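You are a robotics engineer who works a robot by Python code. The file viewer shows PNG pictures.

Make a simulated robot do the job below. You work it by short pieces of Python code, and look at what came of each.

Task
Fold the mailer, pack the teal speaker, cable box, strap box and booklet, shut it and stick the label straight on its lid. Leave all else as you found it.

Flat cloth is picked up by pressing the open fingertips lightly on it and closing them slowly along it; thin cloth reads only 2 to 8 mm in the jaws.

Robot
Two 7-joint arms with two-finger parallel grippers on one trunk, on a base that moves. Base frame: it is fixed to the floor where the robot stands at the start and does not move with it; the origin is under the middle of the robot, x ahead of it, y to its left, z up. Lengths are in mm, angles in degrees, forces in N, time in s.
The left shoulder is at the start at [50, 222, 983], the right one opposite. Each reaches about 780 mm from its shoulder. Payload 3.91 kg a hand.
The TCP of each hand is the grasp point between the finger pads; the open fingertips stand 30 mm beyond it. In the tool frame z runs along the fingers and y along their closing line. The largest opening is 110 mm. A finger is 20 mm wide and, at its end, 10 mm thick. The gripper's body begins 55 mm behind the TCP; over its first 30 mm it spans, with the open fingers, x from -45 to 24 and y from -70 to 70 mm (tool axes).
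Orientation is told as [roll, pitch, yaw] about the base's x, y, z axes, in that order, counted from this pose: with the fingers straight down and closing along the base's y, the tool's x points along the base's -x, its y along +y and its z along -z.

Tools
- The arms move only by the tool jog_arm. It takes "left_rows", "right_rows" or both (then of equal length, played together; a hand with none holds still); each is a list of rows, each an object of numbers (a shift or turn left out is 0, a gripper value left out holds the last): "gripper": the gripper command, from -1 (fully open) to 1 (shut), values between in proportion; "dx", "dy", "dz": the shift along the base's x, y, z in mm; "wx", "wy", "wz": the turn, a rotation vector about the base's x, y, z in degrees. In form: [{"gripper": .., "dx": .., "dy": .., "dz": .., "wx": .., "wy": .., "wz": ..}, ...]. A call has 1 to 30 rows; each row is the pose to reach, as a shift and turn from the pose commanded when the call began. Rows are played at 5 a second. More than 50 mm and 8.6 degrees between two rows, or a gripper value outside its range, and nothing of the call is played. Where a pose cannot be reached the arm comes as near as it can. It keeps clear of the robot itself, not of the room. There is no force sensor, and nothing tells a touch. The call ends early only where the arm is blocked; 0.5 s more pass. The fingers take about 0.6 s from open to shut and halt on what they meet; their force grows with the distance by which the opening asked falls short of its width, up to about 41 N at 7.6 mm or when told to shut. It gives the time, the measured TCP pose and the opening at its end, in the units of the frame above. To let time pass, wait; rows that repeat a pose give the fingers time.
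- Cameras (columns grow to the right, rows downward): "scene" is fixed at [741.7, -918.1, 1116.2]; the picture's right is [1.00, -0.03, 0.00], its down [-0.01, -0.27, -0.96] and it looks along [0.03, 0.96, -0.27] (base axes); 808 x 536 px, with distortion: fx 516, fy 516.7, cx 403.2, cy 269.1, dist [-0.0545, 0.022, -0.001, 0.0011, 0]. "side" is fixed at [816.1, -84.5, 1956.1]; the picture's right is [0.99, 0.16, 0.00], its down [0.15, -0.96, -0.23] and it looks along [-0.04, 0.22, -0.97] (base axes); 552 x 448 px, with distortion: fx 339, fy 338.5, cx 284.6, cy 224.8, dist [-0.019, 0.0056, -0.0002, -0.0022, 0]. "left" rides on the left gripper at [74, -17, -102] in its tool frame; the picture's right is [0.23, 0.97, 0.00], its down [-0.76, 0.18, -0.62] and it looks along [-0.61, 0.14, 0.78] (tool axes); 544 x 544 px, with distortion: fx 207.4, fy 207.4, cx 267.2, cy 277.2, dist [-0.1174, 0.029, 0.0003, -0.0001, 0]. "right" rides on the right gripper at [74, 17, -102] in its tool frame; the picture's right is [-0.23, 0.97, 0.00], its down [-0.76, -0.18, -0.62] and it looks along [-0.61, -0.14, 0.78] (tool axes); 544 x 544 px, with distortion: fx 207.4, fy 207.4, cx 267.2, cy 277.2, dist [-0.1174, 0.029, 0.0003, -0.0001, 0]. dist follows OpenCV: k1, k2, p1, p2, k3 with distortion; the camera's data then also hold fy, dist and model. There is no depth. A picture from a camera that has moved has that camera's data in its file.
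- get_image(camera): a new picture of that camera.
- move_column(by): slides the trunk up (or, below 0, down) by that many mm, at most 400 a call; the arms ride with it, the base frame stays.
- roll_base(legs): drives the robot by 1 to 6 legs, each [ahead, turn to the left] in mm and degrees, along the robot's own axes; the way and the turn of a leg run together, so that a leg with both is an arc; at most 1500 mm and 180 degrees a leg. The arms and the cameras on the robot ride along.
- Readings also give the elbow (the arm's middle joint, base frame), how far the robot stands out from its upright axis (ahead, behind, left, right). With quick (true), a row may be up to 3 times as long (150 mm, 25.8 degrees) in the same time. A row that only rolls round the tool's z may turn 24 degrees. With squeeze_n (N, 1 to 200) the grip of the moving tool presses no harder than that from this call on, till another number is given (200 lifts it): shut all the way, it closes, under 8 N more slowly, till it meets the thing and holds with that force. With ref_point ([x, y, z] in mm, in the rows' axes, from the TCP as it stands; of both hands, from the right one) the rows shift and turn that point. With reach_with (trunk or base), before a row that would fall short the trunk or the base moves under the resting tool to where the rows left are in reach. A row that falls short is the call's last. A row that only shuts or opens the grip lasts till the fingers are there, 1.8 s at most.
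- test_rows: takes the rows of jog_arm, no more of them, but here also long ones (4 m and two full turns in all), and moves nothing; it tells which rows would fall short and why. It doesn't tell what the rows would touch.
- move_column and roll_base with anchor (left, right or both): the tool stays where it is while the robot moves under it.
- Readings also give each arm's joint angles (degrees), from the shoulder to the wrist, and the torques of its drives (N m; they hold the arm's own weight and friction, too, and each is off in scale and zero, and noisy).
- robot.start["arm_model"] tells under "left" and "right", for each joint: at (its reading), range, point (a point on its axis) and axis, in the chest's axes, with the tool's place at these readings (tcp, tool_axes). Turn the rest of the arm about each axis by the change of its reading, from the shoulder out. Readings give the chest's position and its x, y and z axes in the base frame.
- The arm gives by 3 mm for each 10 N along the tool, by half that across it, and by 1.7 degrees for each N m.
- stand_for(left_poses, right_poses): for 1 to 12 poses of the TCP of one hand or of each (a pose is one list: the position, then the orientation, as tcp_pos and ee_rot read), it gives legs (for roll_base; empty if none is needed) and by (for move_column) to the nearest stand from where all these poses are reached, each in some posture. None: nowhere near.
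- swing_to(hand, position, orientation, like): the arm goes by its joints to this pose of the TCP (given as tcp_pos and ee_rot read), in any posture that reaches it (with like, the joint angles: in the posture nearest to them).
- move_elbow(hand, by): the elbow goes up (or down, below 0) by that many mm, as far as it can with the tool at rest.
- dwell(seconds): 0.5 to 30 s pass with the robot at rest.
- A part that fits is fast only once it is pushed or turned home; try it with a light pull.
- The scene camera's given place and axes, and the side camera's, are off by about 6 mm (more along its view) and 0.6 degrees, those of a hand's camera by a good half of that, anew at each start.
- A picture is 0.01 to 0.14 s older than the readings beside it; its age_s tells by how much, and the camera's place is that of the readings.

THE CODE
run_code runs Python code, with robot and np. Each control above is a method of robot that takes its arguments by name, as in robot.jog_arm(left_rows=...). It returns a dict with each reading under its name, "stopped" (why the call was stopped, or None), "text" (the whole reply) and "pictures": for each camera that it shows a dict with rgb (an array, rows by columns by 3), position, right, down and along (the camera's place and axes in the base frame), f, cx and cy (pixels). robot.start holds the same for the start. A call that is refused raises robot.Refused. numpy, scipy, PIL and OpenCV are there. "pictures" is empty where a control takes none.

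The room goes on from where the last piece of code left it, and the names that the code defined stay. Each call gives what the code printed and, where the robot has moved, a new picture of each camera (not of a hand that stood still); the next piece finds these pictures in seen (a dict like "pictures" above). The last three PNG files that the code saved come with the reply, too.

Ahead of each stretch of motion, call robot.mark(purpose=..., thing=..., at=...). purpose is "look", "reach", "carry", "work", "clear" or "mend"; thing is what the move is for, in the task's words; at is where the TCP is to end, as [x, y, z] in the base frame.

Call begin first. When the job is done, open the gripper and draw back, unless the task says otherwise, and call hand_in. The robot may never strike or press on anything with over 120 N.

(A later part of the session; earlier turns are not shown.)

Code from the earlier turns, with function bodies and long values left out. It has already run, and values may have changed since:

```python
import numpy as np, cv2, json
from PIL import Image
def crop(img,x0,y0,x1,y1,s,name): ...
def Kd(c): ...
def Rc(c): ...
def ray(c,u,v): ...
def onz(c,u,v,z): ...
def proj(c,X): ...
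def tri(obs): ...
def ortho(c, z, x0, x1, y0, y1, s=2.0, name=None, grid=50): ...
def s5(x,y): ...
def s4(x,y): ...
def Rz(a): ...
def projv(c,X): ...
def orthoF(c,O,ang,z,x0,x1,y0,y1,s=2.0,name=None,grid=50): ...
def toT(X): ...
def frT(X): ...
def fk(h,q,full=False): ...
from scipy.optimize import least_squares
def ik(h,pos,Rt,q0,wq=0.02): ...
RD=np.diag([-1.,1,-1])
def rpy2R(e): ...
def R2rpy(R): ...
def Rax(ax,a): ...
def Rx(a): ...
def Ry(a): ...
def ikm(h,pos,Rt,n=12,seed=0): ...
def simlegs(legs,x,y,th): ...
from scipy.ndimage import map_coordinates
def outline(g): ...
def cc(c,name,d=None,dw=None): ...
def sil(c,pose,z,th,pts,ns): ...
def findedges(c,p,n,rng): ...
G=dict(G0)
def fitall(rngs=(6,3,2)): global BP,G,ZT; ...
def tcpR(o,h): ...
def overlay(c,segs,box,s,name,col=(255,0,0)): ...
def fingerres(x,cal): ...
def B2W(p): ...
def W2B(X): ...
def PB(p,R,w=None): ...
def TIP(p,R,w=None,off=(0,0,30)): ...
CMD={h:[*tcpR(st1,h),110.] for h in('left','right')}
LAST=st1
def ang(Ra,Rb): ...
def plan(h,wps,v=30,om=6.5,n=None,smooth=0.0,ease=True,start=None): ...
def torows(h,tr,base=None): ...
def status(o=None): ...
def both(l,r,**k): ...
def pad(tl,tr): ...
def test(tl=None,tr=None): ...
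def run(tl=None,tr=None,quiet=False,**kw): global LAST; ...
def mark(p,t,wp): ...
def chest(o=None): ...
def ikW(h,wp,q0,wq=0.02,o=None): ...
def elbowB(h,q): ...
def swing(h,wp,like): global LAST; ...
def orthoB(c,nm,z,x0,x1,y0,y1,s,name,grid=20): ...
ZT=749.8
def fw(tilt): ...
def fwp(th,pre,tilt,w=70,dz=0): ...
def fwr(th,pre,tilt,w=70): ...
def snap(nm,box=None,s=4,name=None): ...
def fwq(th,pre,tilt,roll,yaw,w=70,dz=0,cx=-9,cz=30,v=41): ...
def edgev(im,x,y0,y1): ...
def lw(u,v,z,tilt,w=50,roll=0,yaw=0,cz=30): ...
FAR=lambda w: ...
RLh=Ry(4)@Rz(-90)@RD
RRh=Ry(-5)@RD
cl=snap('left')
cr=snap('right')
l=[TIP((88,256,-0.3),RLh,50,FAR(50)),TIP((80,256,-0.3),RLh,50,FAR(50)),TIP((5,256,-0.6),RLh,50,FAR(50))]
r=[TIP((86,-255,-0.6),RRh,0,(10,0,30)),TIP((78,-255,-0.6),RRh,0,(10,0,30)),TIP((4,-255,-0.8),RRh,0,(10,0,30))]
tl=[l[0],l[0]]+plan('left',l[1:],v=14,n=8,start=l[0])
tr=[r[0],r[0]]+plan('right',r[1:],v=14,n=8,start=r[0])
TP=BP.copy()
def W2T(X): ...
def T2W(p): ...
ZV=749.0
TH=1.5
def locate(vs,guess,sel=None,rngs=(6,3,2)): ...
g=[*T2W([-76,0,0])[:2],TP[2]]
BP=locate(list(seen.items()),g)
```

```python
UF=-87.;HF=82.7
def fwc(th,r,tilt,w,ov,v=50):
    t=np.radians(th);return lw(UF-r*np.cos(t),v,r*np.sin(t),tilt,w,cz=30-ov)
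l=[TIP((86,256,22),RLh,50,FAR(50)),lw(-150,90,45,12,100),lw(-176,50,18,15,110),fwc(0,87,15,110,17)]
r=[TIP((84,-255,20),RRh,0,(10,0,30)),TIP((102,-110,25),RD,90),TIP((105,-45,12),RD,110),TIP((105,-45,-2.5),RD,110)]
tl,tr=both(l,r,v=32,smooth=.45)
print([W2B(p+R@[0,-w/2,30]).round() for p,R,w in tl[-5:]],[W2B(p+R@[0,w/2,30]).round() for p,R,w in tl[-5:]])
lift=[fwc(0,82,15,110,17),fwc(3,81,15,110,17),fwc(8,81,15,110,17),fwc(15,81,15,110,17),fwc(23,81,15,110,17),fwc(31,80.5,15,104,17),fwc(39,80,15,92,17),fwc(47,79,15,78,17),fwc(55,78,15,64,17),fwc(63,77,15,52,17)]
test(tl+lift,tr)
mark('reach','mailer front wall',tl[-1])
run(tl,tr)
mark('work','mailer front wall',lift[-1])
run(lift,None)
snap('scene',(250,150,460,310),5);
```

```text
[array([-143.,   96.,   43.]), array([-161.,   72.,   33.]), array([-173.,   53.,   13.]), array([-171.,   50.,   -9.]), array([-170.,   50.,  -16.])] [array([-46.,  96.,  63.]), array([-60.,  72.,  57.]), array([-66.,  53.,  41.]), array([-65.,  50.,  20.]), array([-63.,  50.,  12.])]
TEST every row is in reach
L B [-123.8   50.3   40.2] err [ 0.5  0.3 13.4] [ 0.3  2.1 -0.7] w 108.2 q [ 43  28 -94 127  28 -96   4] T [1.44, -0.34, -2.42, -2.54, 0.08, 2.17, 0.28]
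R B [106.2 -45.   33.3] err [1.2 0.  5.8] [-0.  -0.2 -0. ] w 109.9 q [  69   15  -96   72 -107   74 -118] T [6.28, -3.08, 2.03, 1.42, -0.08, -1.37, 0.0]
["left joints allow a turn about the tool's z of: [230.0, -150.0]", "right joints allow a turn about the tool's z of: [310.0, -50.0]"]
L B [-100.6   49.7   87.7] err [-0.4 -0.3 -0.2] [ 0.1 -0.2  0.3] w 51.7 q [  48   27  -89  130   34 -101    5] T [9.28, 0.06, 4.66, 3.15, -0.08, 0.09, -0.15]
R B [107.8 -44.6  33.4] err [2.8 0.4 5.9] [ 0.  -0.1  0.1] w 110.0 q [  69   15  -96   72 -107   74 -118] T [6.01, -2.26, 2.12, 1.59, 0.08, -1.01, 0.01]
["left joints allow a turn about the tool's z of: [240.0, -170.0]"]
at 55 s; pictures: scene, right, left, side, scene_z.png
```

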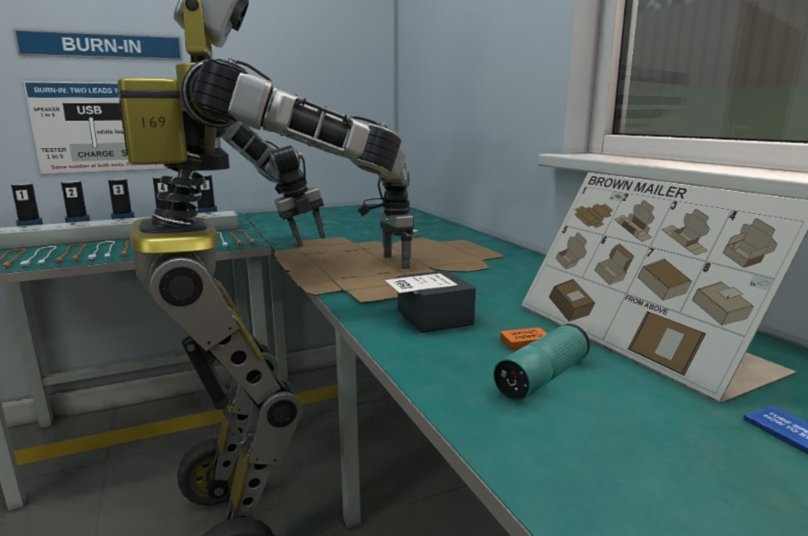

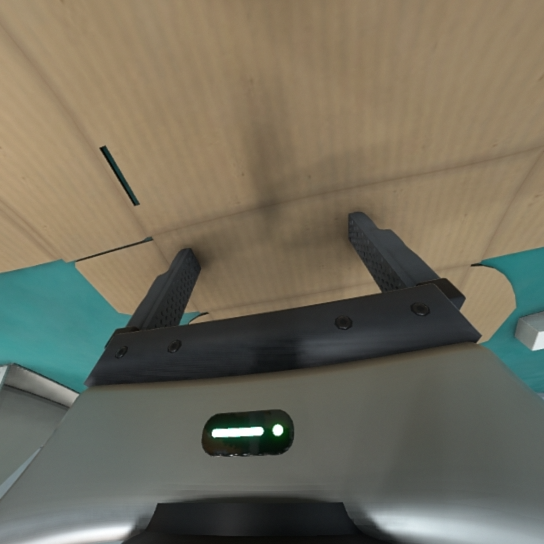

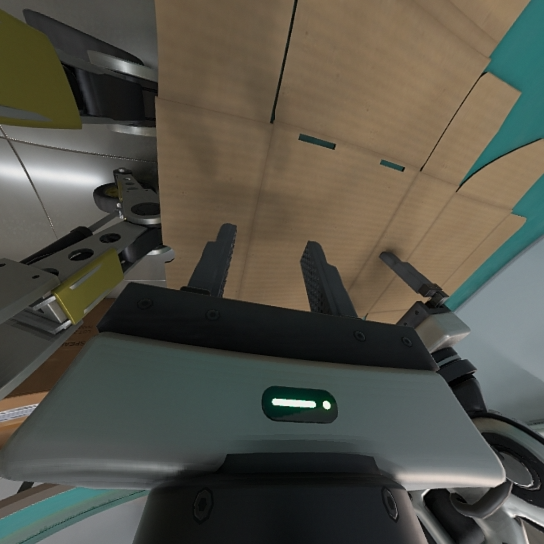

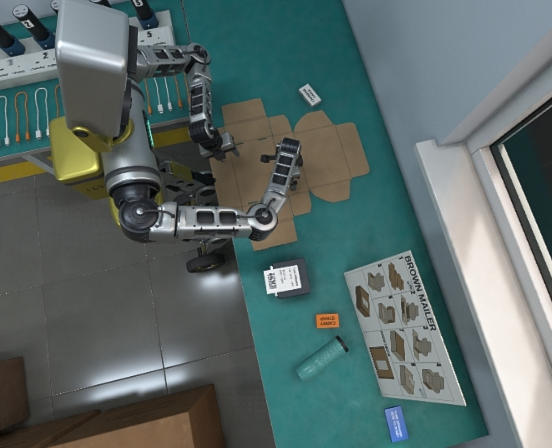

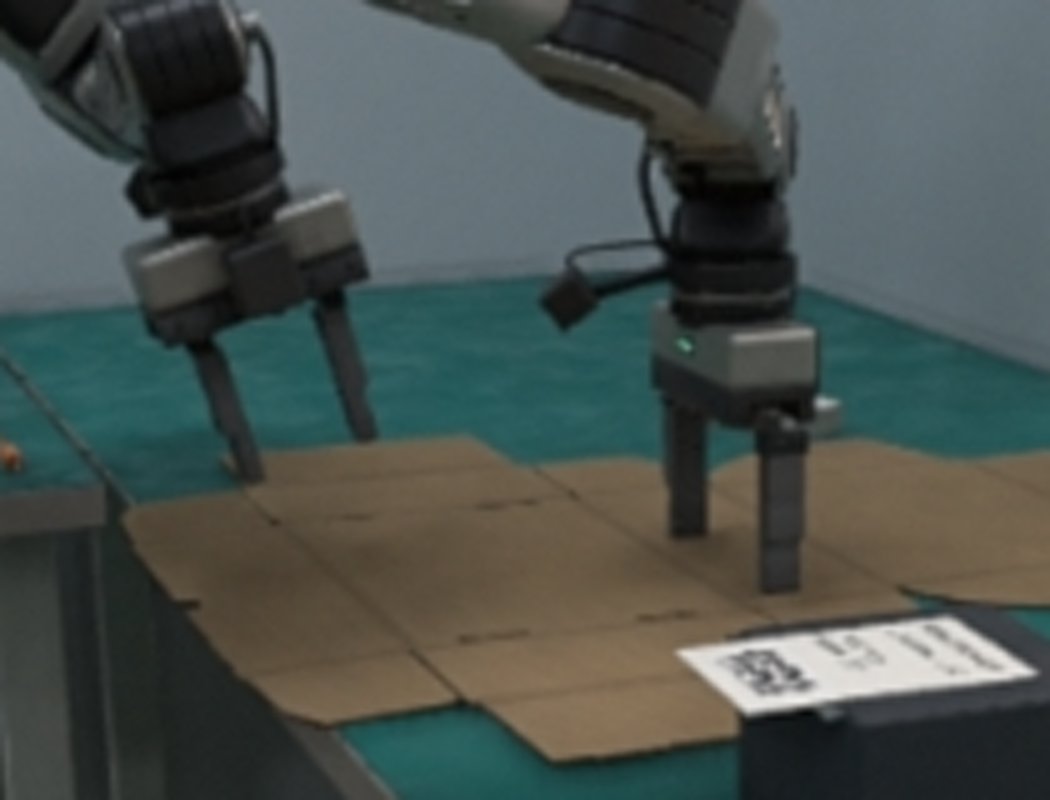

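```python
l=[lw(-184,50,22,15,110),lw(-181,50,-4,15,110),lw(-177,50,-16,15,110),fwc(0,85,15,110,17)]
tl=plan('left',l,v=20,smooth=.25)
print([W2B(p+R@[0,-w/2,30]).round() for p,R,w in tl])
mark('mend','mailer front wall',tl[-1])
run(tl,None)
snap('left',(120,160,370,320),4);
```

```text
[array([-124.,   50.,   49.]), array([-145.,   50.,   40.]), array([-173.,   50.,   27.]), array([-183.,   50.,   11.]), array([-180.,   50.,   -7.]), array([-172.,   50.,  -16.]), array([-168.,   50.,  -16.])]
L B [-123.8   50.7   26.4] err [-1.6  0.7 -0.4] [ 0.   0.1 -0. ] w 109.9 q [ 42  28 -96 125  24 -94   6] T [10.37, 0.52, 5.72, 3.03, -0.88, -0.09, -0.16]
R B [107.8 -44.6  33.4] err [2.8 0.4 5.9] [-0.  -0.2 -0. ] w 110.0 q [  69   15  -96   72 -107   74 -118] T [5.92, -1.52, 2.04, 2.08, 0.17, -0.93, 0.0]
["left joints allow a turn about the tool's z of: [230.0, -150.0]"]
at 57 s; pictures: scene, left, side, left_z.png
```

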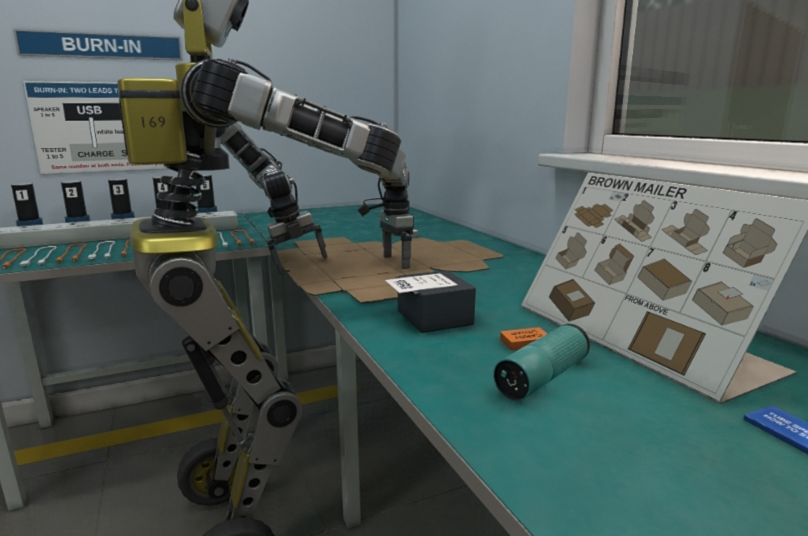

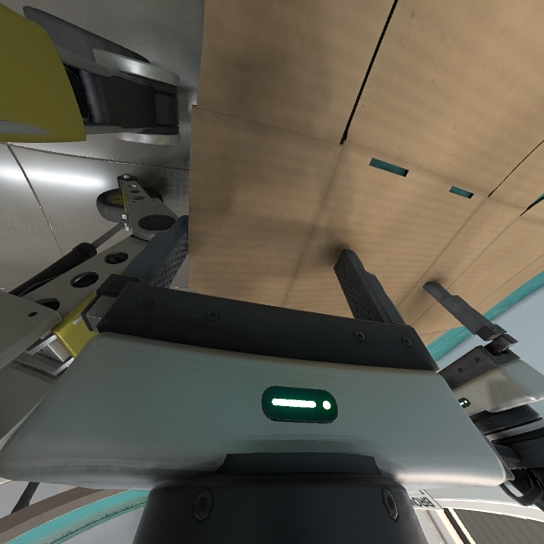

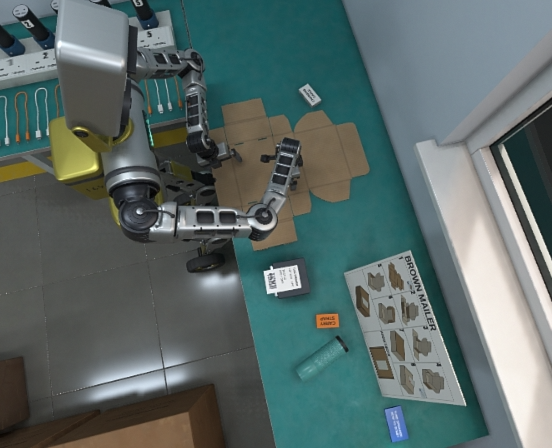

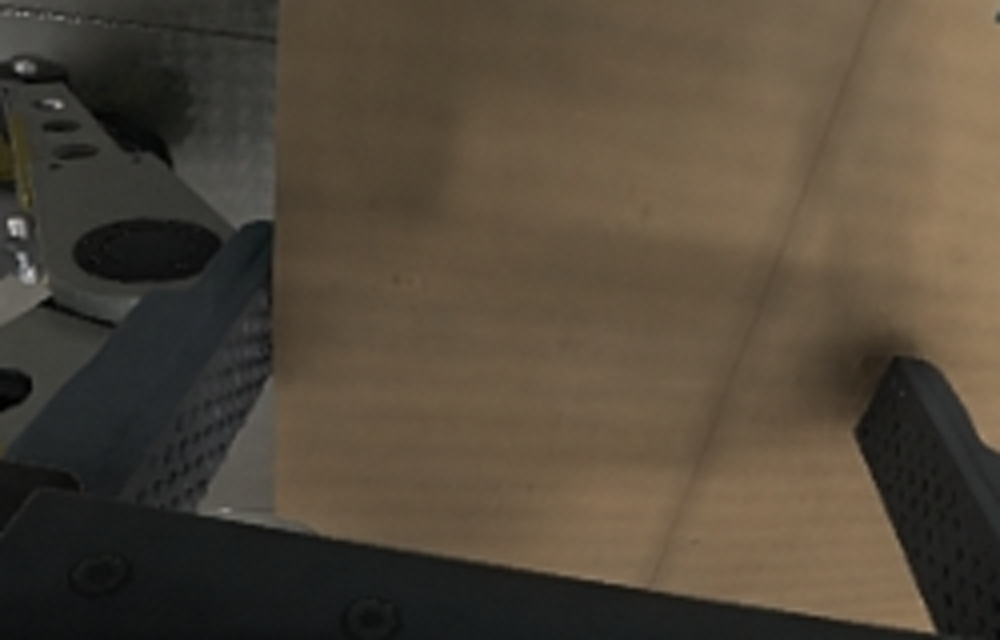

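```python
orthoB(seen['left'],'left',0.7,-200,80,-20,200,3.5,'o1.png',10)
locate([('side',seen['side']),('scene',seen['scene'])],BP)
```

```text
n [128, 84] rms 0.2 T [-77.3   0.8] yaw 0.06
at 57 s; pictures: o1.png
```

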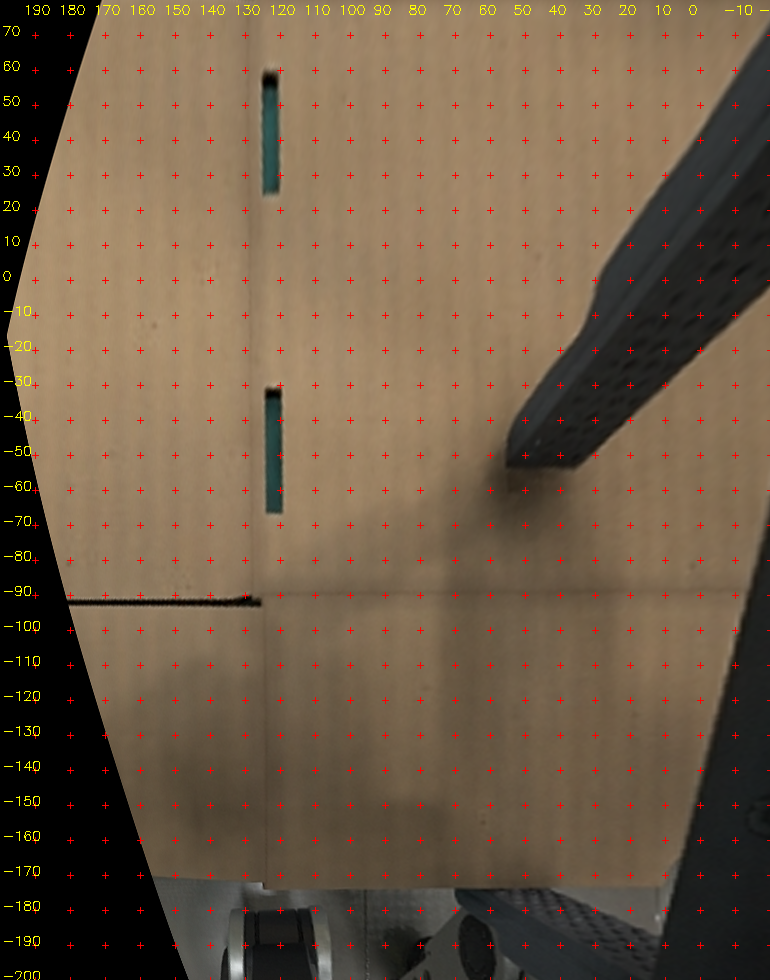

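```python
BP=np.array([*T2W([-77.2,0.9,0])[:2],TP[2]+0.05])
lift=[fwc(3,81.5,15,110,17),fwc(8,81.3,15,110,17),fwc(15,81,15,110,17),fwc(23,81,15,110,17),fwc(31,80.5,15,104,17),fwc(39,80,15,92,17),fwc(47,79.5,15,78,17),fwc(55,78.5,15,64,17),fwc(63,77,15,52,17)]
mark('work','mailer front wall',lift[-1])
run(lift,None)
snap('scene',(250,150,460,310),5);
```

```text
L B [-102.2   49.9   87.3] err [-2.  -0.1 -0.6] [-0.2  0.7 -0.7] w 53.3 q [  48   27  -89  131   35 -101    5] T [11.48, -0.05, 6.11, 1.4, -1.39, -0.13, -0.02]
R B [113.3 -44.8  33.5] err [5.5 0.8 6. ] [-0.  -0.8 -0.7] w 109.9 q [  69   15  -96   71 -107   73 -117] T [3.93, -2.48, 0.92, 3.65, 1.2, 0.48, -0.21]
["left joints allow a turn about the tool's z of: [240.0, -200.0]"]
at 59 s; pictures: scene, right, left, side, scene_z.png
```

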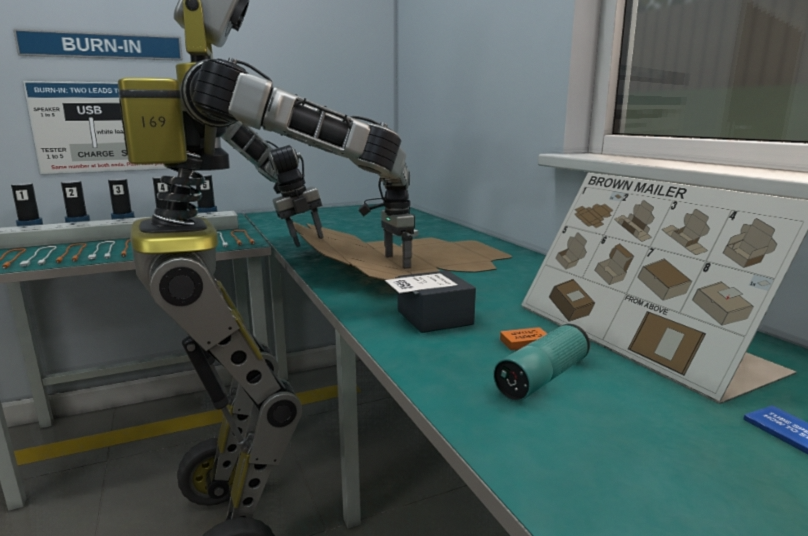

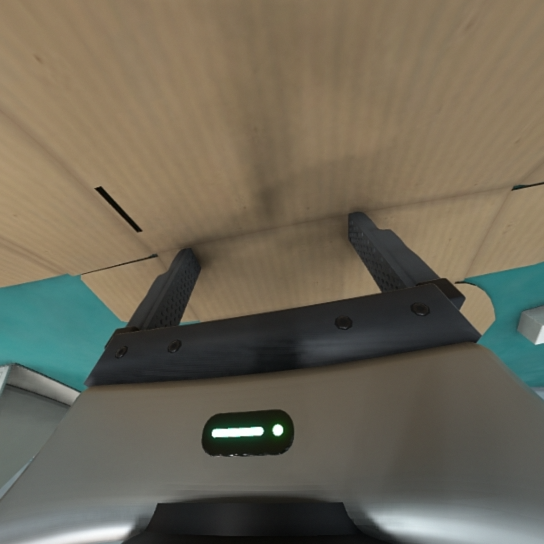

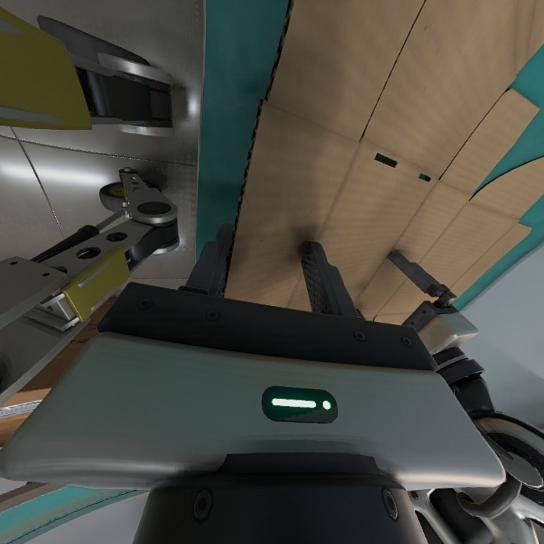

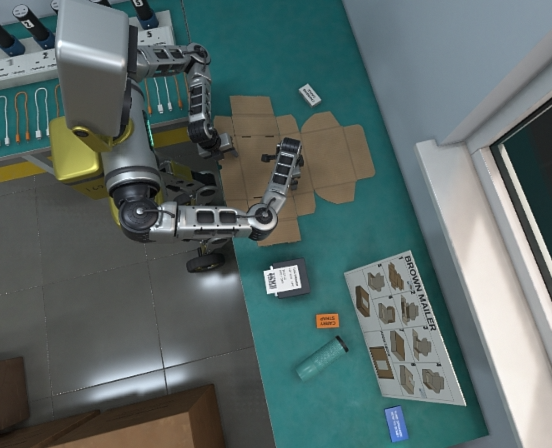

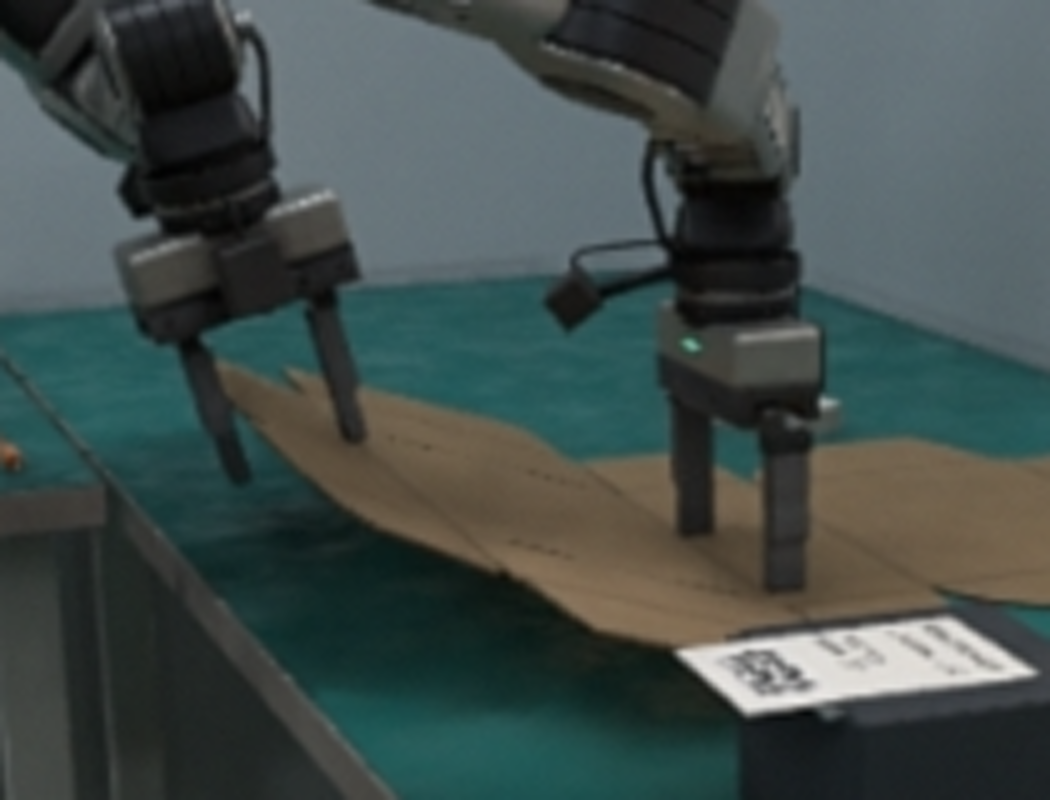

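```python
D_=86.7;WE=124.7;WO=128.;UL=169.5;UT=338.;WL_=117.
PAN={'floor':(None,None,None,[(-D_,-WO),(D_,-WO),(D_,WO),(-D_,WO)]),
 'front':('floor',(-D_,0),(0,1,0),[(-D_,-WE),(-D_,WE),(-169.6,WE),(-169.6,10),(-163,7),(-160,0),(-163,-7),(-169.6,-10),(-169.6,-WE)]),
 'back':('floor',(D_,0),(0,-1,0),[(D_,-WE),(UL,-WE),(UL,WE),(D_,WE)]),
 'lid':('back',(UL,0),(0,-1,0),[(UL,-WL_),(UT,-WL_),(UT,WL_),(UL,WL_)]),
 'tuck':('lid',(UT,0),(0,-1,0),[(UT,-113),(399,-113),(410.7,-108.2),(415.5,-96.5),(415.5,96.5),(410.7,108.2),(399,113),(UT,113)])}
for s,n in((1,'L'),(-1,'R')):
    ear=[(89.5,WE),(89.5,204),(93,207.4),(151.5,207.4),(163.7,182),(167.5,WE)]
    PAN['ef'+n]=('front',(0,s*WE),(s,0,0),[(-a,s*b) for a,b in ear])
    PAN['eb'+n]=('back',(0,s*WE),(s,0,0),[(a,s*b) for a,b in ear])
    PAN['o'+n]=('floor',(0,s*WO),(s,0,0),[(-87.8,s*WO),(87.8,s*WO),(87.8,s*211),(-87.8,s*211)])
    PAN['b'+n]=('o'+n,(0,s*211),(s,0,0),[(-84,s*211),(84,s*211),(84,s*217.7),(-84,s*217.7)])
    PAN['i'+n]=('b'+n,(0,s*217.7),(s,0,0),[(-84,s*217.7),(84,s*217.7),(81.2,s*299.2),(-81.2,s*299.2)])
    PAN['d'+n]=('lid',(0,s*WL_),(s,0,0),[(a,s*b) for a,b in[(172,WL_),(173.5,126),(180,141),(192,156),(212,174),(243,191.5),(306,191.5),(333,WL_)]])
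def S0(): 
    t=W2T([BP[0],BP[1],ZT]);return dict(u=t[0],v=t[1],w=0.,yaw=BP[2]-TP[2],pitch=0.,roll=0.,**{k:0. for k in PAN if k!='floor'})
def frames(S,z0=None):
    R=Rz(TP[2]+S['yaw'])@Ry(S['pitch'])@Rx(S['roll']);t=T2W([S['u'],S['v'],S['w']+(0.0 if z0 is None else z0)]);F={'floor':(R,t)}
    for k,(par,hp,ax,_) in PAN.items():
        if par is None: continue
        Rp,tp=F[par];Rk=Rax(ax,S[k]);h=np.array([*hp,0.]);F[k]=(Rp@Rk,tp+Rp@(h-Rk@h))
    return F
def polys(S):
    F=frames(S);return {k:np.c_[np.array(PAN[k][3],float),np.zeros(len(PAN[k][3]))]@F[k][0].T+F[k][1] for k in PAN}
def PT(S,k,u,v,n=0): R,t=frames(S,0.75)[k];return R@np.array([u,v,n],float)+t
ES=[]
for k,(par,hp,ax,pl) in PAN.items():
    pl=np.array(pl,float)
    for i in range(len(pl)):
        a,b=pl[i],pl[(i+1)%len(pl)];L=np.linalg.norm(b-a)
        if L<11: continue
        if par is not None:
            j=0 if ax[1] else 1
            if abs(a[j]-hp[j])<.1 and abs(b[j]-hp[j])<.1: continue
        m=max(1,int(L/12))
        for t in (np.arange(m)+.5)/m: ES.append((k,a+(b-a)*t,(b-a)/L))
EK=np.array([e[0] for e in ES]);EP=np.array([[*e[1],0] for e in ES]);ET=np.array([[*e[2],0] for e in ES])
def esamples(S):
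    F=frames(S);X=np.zeros_like(EP);T=np.zeros_like(EP)
    for k,(R,t) in F.items(): m=EK==k;X[m]=EP[m]@R.T+t;T[m]=ET[m]@R.T
    return X,T
def inpoly(pl,q):
    pl=np.array(pl,float);ins=np.zeros(len(q),bool)
    for i in range(len(pl)):
        a,b=pl[i],pl[i-1]
        if a[1]==b[1]: continue
        ins^=((a[1]>q[:,1])!=(b[1]>q[:,1]))&(q[:,0]<(b[0]-a[0])*(q[:,1]-a[1])/(b[1]-a[1])+a[0])
    return ins
def visible(S,c,X,eps=3):
    vis=np.ones(len(X),bool);o=np.array(c['position']);L=np.linalg.norm(X-o,axis=1)
    for k,(R,t) in frames(S).items():
        ol=R.T@(o-t);Xl=(X-t)@R;den=ol[2]-Xl[:,2];s=ol[2]/np.where(abs(den)<1e-9,1e-9,den)
        q=ol+(Xl-ol)*s[:,None];vis&=~((s>0)&(s<1-eps/L)&inpoly(PAN[k][3],q))
    return vis
def fitbox(S,vs,free,rngs=(7,4,2),use=None,thr=5,tie=None):
    S=dict(S);cs=[cc(c,nm) for nm,c in vs]
    ims=[cv2.GaussianBlur(c['rgb'].astype('f4'),(0,0),.6) for c in cs]
    for rng in rngs:
        X,T=esamples(S);obs=[]
        for c,im in zip(cs,ims):
            p=np.stack(projv(c,X),1);t=np.stack(projv(c,X+T),1)-p;tn=np.linalg.norm(t,axis=1)+1e-9;n=np.c_[t[:,1],-t[:,0]]/tn[:,None]
            H,W=im.shape[:2];ok=visible(S,c,X)&(p[:,0]>6)&(p[:,0]<W-6)&(p[:,1]>6)&(p[:,1]<H-6)
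            if use is not None: ok&=np.isin(EK,use)
            ts=np.arange(-rng-2,rng+2.01,.25);q=p[:,None]+ts[None,:,None]*n[:,None]
            v=np.stack([map_coordinates(im[...,j],[q[...,1],q[...,0]],order=1,mode='nearest') for j in range(3)],-1)
            br=(v[...,0]-v[...,2]>14)&(v[...,0]-v[...,1]>6)&(v[...,0]<2.2*v[...,2]+10)
            g=np.linalg.norm(v[:,10:-6]-v[:,6:-10],axis=2)*(br[:,16:]|br[:,:-16]);tc=ts[8:-8]
            j=(g*np.exp(-.5*(tc/rng)**2)).argmax(1);ok&=g[np.arange(len(j)),j]>thr
            obs.append((ok,p+tc[j][:,None]*n,n))
        x0=np.array([S[k] for k in free])
        def mk(x):
            S2={**S,**dict(zip(free,x))}
            if tie: tie(S2)
            return S2
        def f(x):
            X,_=esamples(mk(x));return np.concatenate([((np.stack(projv(c,X[ok]),1)-q[ok])*n[ok]).sum(1) for c,(ok,q,n) in zip(cs,obs)]+[(x-x0)*.02])
        s=least_squares(f,x0,loss='cauchy',f_scale=max(.6,rng/4));S=mk(s.x)
    print('n',[int(o[0].sum()) for o in obs],'med',np.median(abs(s.fun)).round(2),{k:round(float(S[k]),1) for k in free})
    return S
def show(S,nm,c,box=None,s=2,name=None,extra=()):
    c=cc(c,nm);H,W=c['rgb'].shape[:2];box=box or (0,0,W,H);x0,y0=box[:2]
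    im=overlay(c,extra,box,s,None,(0,255,255))
    for k,pl in polys(S).items():
        X=np.concatenate([np.linspace(pl[i],pl[(i+1)%len(pl)],max(2,int(np.linalg.norm(pl[i]-pl[(i+1)%len(pl)])/4))) for i in range(len(pl))])
        u,v=projv(c,X);vis=visible(S,c,X)
        for a,b,o in zip(u,v,vis):
            if o and a>0 and abs(a)+abs(b)<5e3: cv2.circle(im,(int(round((a-x0+.5)*s-.5)),int(round((b-y0+.5)*s-.5))),1,(255,0,0),-1)
    Image.fromarray(im).save(name or nm+'_m.png')
def tie_back(S):
    S['w']=D_*np.sin(np.radians(S['pitch']));S['back']=S['pitch']
V6=dict(seen)
S=S0();S.update(u=-58,v=18,yaw=-8,pitch=17,front=14);tie_back(S)
S=fitbox(S,[('side',V6['side'])],['u','v','yaw','pitch','front'],(8,5,3),tie=tie_back)
S=fitbox(S,list(V6.items()),['u','v','yaw','pitch','front','oL','oR','efL','efR'],(8,5,3,2),tie=tie_back)
show(S,'side',V6['side'],(190,70,400,270),5);show(S,'scene',V6['scene'],(270,190,530,310),5);show(S,'left',V6['left'],(150,0,544,350),2.5)
```

```text
n [368] med 0.49 {'u': -49.8, 'v': -0.4, 'yaw': -1.9, 'pitch': 20.8, 'front': -0.2}
n [327, 84, 182, 367] med 0.51 {'u': -51.0, 'v': 0.6, 'yaw': -2.3, 'pitch': 18.5, 'front': 8.7, 'oL': 1.1, 'oR': 1.0, 'efL': 1.5, 'efR': -0.8}
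at 59 s; pictures: side_m.png, scene_m.png, left_m.png
```

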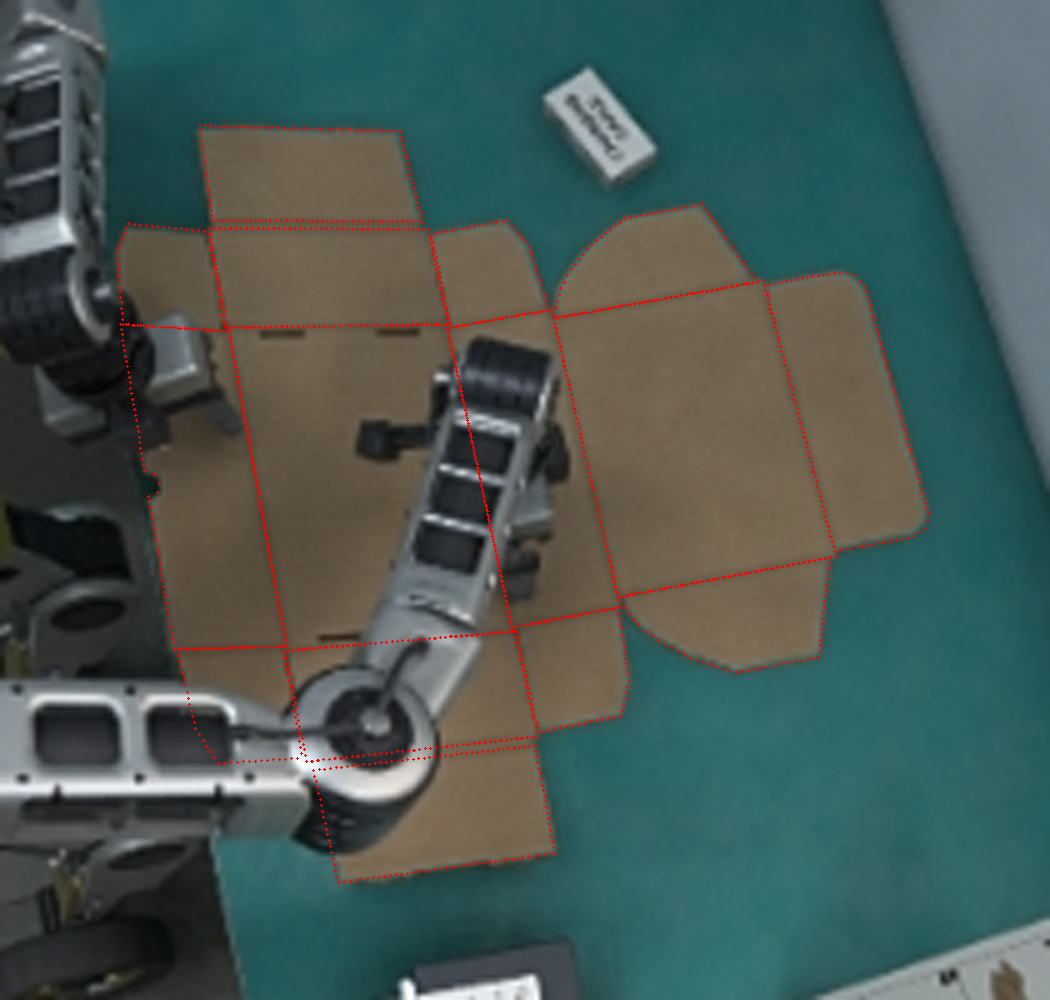

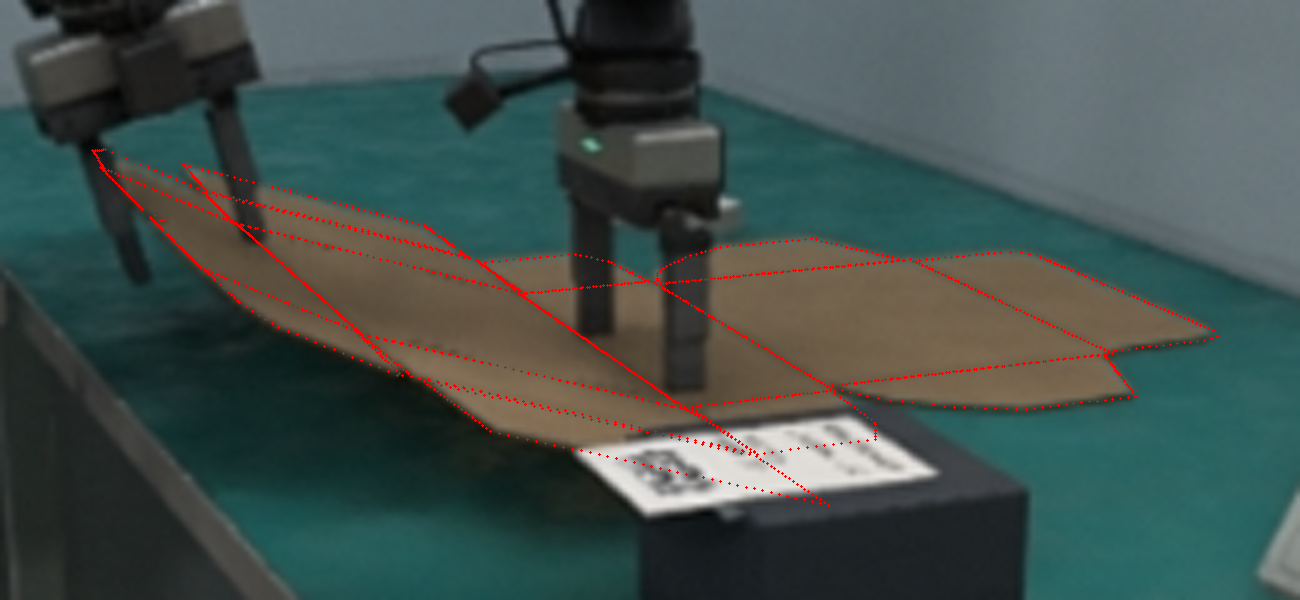

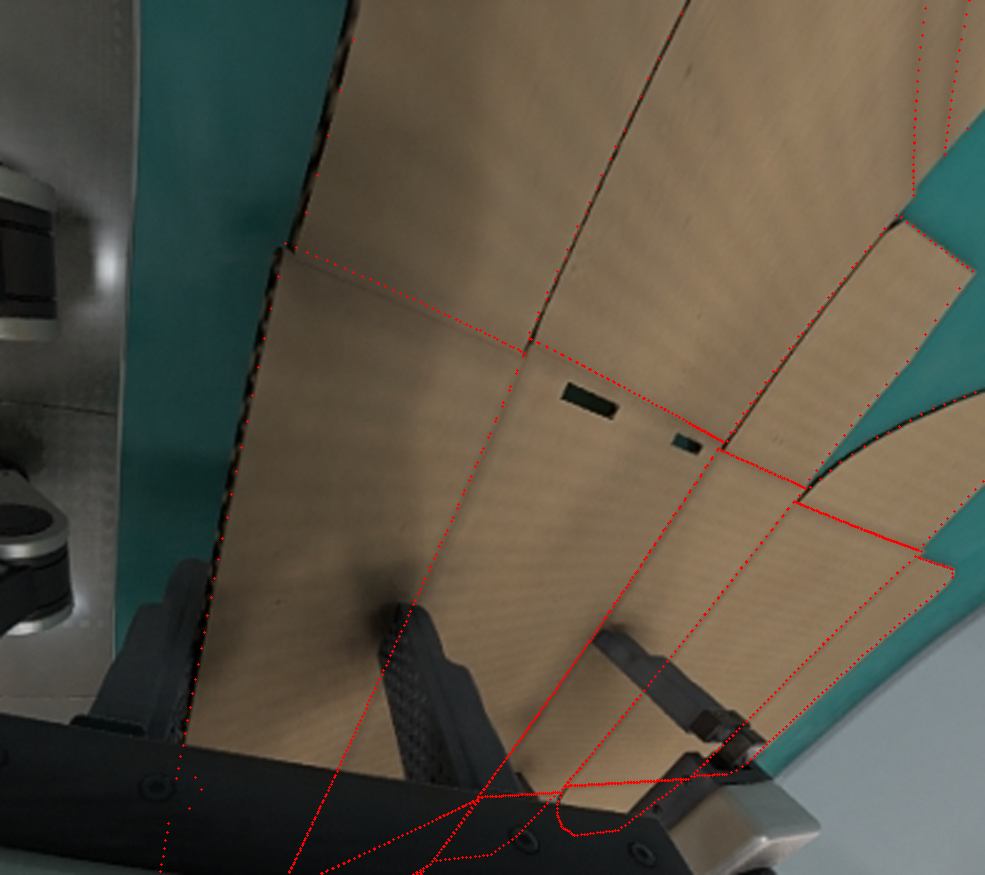

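```python
def setBP(S):
    global BP
    BP=np.array([*T2W([S['u'],S['v'],0])[:2],TP[2]+S['yaw']])
Sf=dict(S);du=D_*(1-np.cos(np.radians(S['pitch'])));Sf.update(u=S['u']-du,w=0,pitch=0,back=0);setBP(Sf)
p,R=tcpR(LAST,'left');print('TCP B',W2B(p))
for v in (45,55):
    print('edge in tool',R.T@(PT(S,'front',-169.6,v)-p),'crease',R.T@(PT(S,'front',-D_,v)-p))
VL=W2B(p)[1]
def pinchF(psi,phi,tilt,d,w,v=None):
    v=VL if v is None else v
    cr=np.array([D_-2*D_*np.cos(np.radians(phi)),v,.75+2*D_*np.sin(np.radians(phi))])
    E=cr+82.9*np.array([-np.cos(np.radians(psi)),0,np.sin(np.radians(psi))])
    return TIP(E,Ry(-tilt)@Rz(-90)@RD,w,(0,-max(w,1.5)/2+.75,30-d))
seq=[]
for psi,phi,tl_ in[(31,17,17),(37,15,19),(43,12.5,21),(49,10,23),(55,7.5,24),(60,5.5,25),(65,3.5,25),(65,3.5,25)]:
    w=max(0,41*np.tan(np.radians(90-tl_-psi)));seq.append(pinchF(psi,phi,tl_,41,w));print(W2B(seq[-1][0]).round(1),round(w,1))
test(seq)
```

```text
TCP B [-125.85193672   45.08612323   87.3       ]
edge in tool [  0.83273027 -23.27015287 -12.46490184] crease [-1.21691967 38.81124681 42.4359975 ]
edge in tool [ 10.82829245 -22.97486432 -12.42564062] crease [ 8.77864251 39.10653537 42.47525872]
[-130.    45.1   88.8] 36.9
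[-131.1   45.1   89.4] 27.7
[-130.6   45.1   87.9] 20.0
[-128.7   45.1   85.6] 13.3
[-125.3   45.1   82.6] 8.0
[-121.8   45.1   79.6] 3.6
[-116.8   45.1   76.5] 0
[-116.8   45.1   76.5] 0
TEST every row is in reach
at 59 s; pictures: scene, side
```

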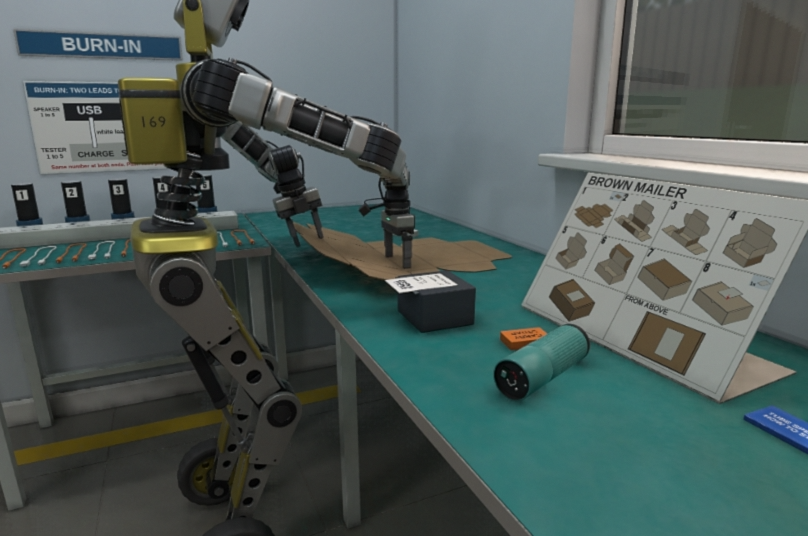

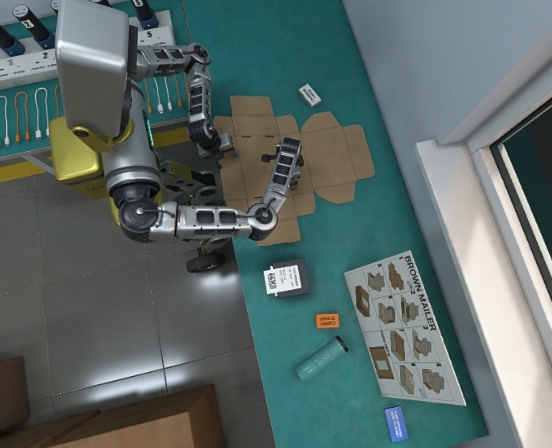

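```python
p,R,w=CMD['right'];dr=Rz(TP[2])@np.array([2,0,0])
tr=[(p+dr+[0,0,z],R,w) for z in (1.5,3,4,4.3,4.3,4.3,4.3,4.3)]
mark('work','mailer front wall',seq[-1])
run(seq,tr,squeeze_n=200)
snap('scene',(250,150,460,310),5);
```

```text
L B [-117.8   46.1   77. ] err [-1.   1.   0.5] [ 0.2 -0.  -0.1] w 2.5 q [  48   27  -97  132   20 -100    6] T [10.15, -0.59, 5.61, 2.44, -0.86, 0.32, -0.14]
R B [ 92.  -40.4  34.1] err [2.1 1.2 2.3] [-0.1 -0.3 -0.2] w 110.0 q [  69   14  -96   71 -107   73 -118] T [8.29, -1.19, 3.04, 2.5, 0.31, 0.14, -0.07]
["left joints allow a turn about the tool's z of: [240.0, -160.0]", "right joints allow a turn about the tool's z of: [310.0, -50.0]"]
at 62 s; pictures: scene, left, side, scene_z.png
```

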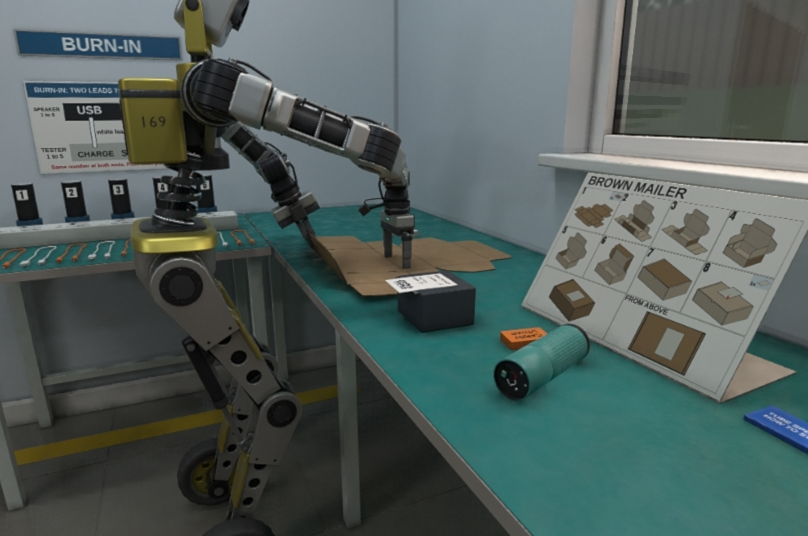

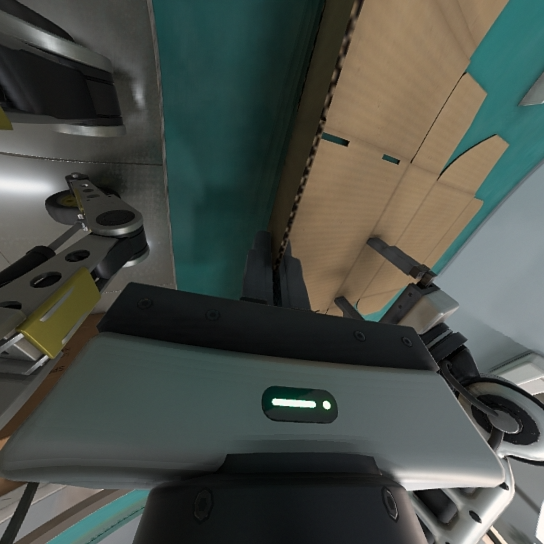

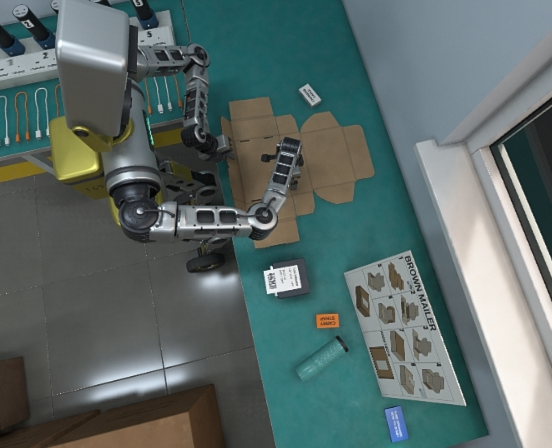

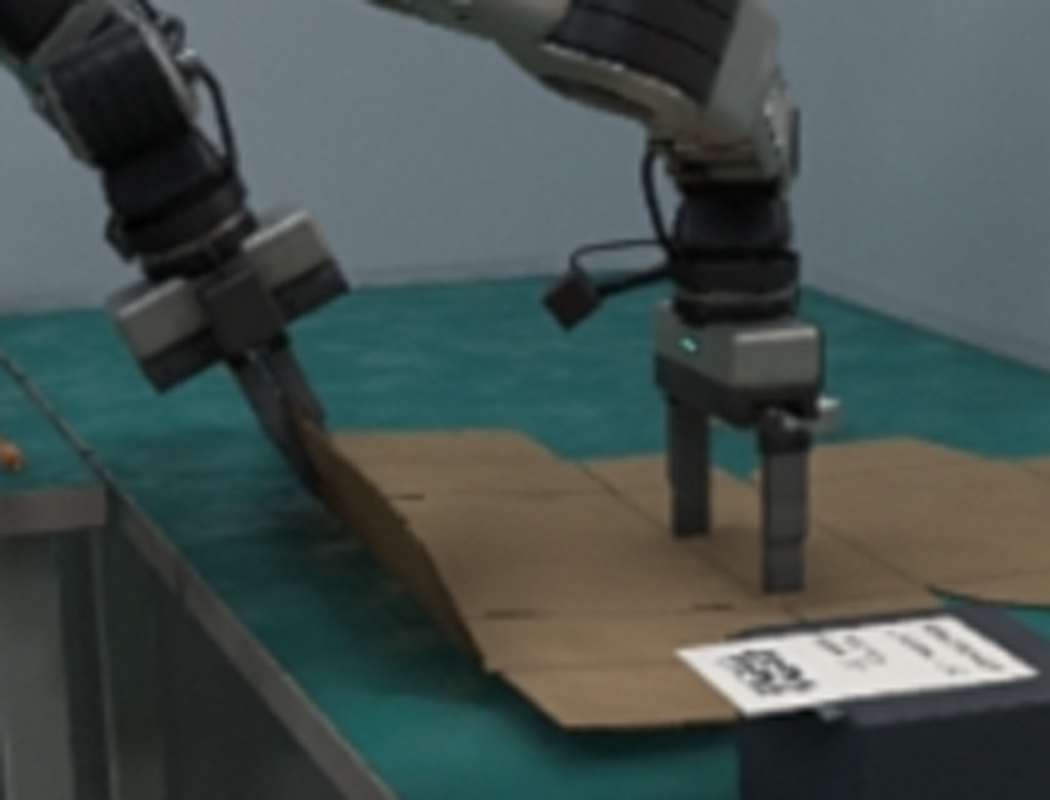

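```python
V7=dict(seen)
S.update(u=Sf['u']+1,pitch=4,front=58);tie_back(S)
S=fitbox(S,list(V7.items()),['u','v','yaw','pitch','front','efL','efR'],(6,4,2),tie=tie_back)
show(S,'scene',V7['scene'],(270,190,530,310),5);show(S,'left',V7['left'],(150,0,544,350),2.5)
p,R=tcpR(LAST,'left')
for v in (-100,45,120): print('edge in tool',(R.T@(PT(S,'front',-169.6,v)-p)).round(1),'crease',(R.T@(PT(S,'front',-D_,v)-p)).round(1))
```

```text
n [268, 86, 209, 363] med 0.52 {'u': -58.9, 'v': 0.7, 'yaw': -2.3, 'pitch': 4.4, 'front': 61.6, 'efL': 2.0, 'efR': 0.5}
edge in tool [-146.3    0.8  -14.5] crease [-146.4   -0.7   68.4]
edge in tool [ -1.3   0.2 -14.2] crease [-1.4 -1.3 68.7]
edge in tool [ 73.7  -0.2 -14. ] crease [73.6 -1.6 68.8]
at 62 s; pictures: scene_m.png, left_m.png
```

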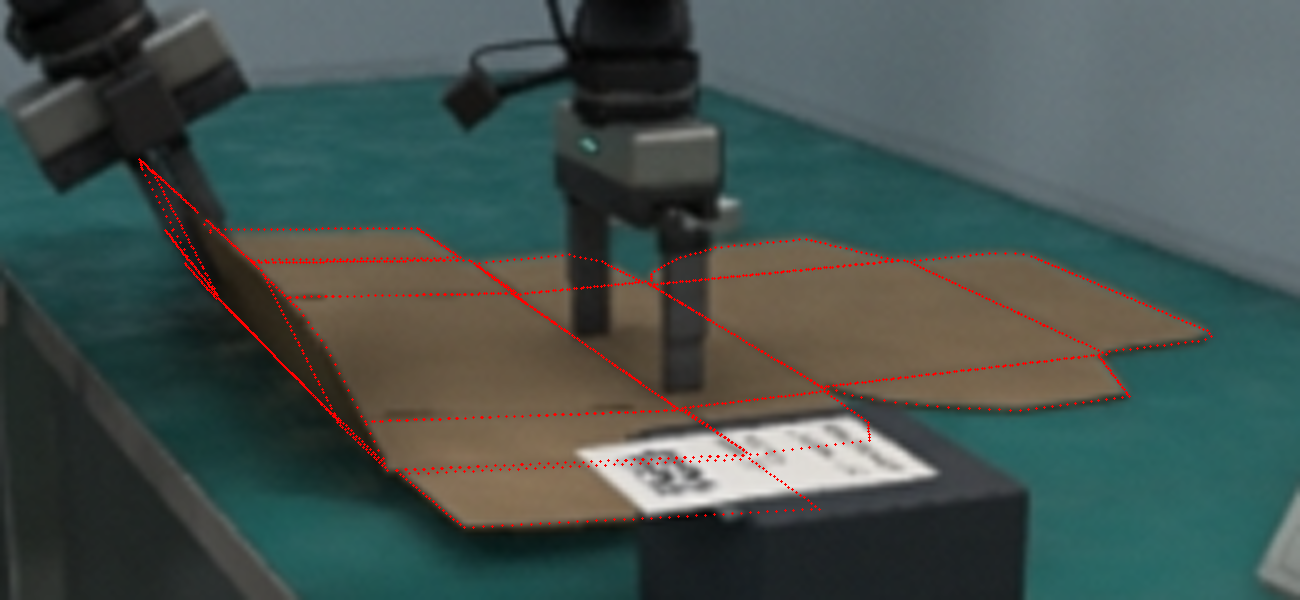

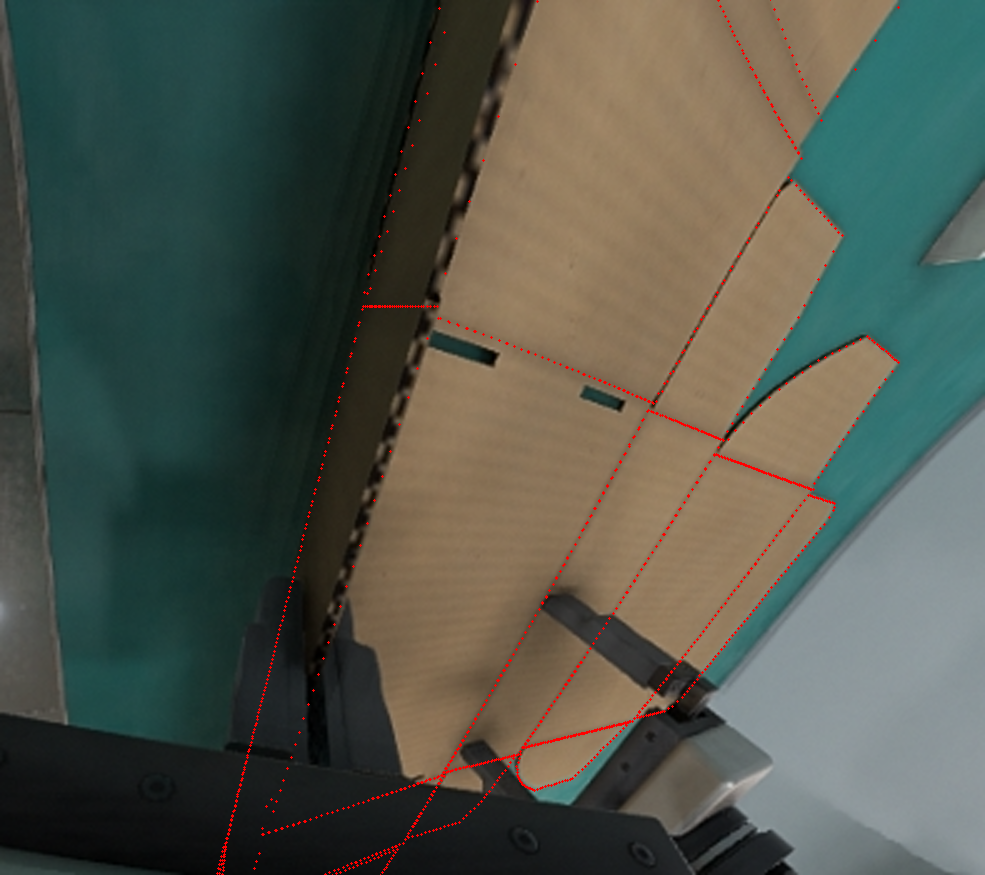

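```python
def PTb(p,R,w=None,off=(0,0,0)): 
    Rw=Rz(TP[2])@R;return (T2W(p)-Rw@np.array(off,float),Rw,w)
def holdF(psi,uc,hc,yaw=0,v=45,w=0.,rc=68.7):
    return PTb((uc,v,hc),Rz(yaw)@Ry(psi-90)@Rz(-90)@RD,w,(0,-1,rc))
print(W2T(CMD['left'][0]+CMD['left'][1]@[0,-1,68.7]))
l=[holdF(72,-146,8,-2.3,50),holdF(85,-152,3,-1.8,49),holdF(105,-172,2.2,-.8,47),holdF(125,-195,2.2,0,46)]
r=[PTb((38,-45,35),RD,110,(0,0,30)),PTb((-20,-150,110),Rz(-30)@RD,100,(0,0,30)),PTb((-175,-160,125),Rz(-90)@RD,80,(0,0,30))]
tr=plan('right',r,v=35,smooth=.7)
tl=[tuple(CMD['left'])]*2+plan('left',l,v=20,om=5.5)
test(tl,tr)
mark('work','mailer front wall',tl[-1])
run(tl,tr)
snap('scene',(250,130,460,310),5);
```

```text
[-142.23631673   49.23273286   13.81338341]
TEST every row is in reach
L B [-100.4   43.    56.6] err [ 0.7  1.6 -1.3] [ 0.1 -0.2  0.1] w 2.5 q [  50   19  -77   90   85 -102  -22] T [10.83, -0.38, 4.9, 2.97, 0.92, -0.3, -0.1]
R B [-110.5 -164.1  153.5] err [ 2.4  1.2 -1.5] [ 0.3  0.1 -0. ] w 83.9 q [  69   53  -88  141 -109   90    0] T [5.86, 2.64, 3.35, 2.43, 0.08, -0.08, -0.08]
["left joints allow a turn about the tool's z of: [150.0, -190.0]", "right joints allow a turn about the tool's z of: [180.0, -170.0]"]
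at 65 s; pictures: scene, right, left, side, scene_z.png
```

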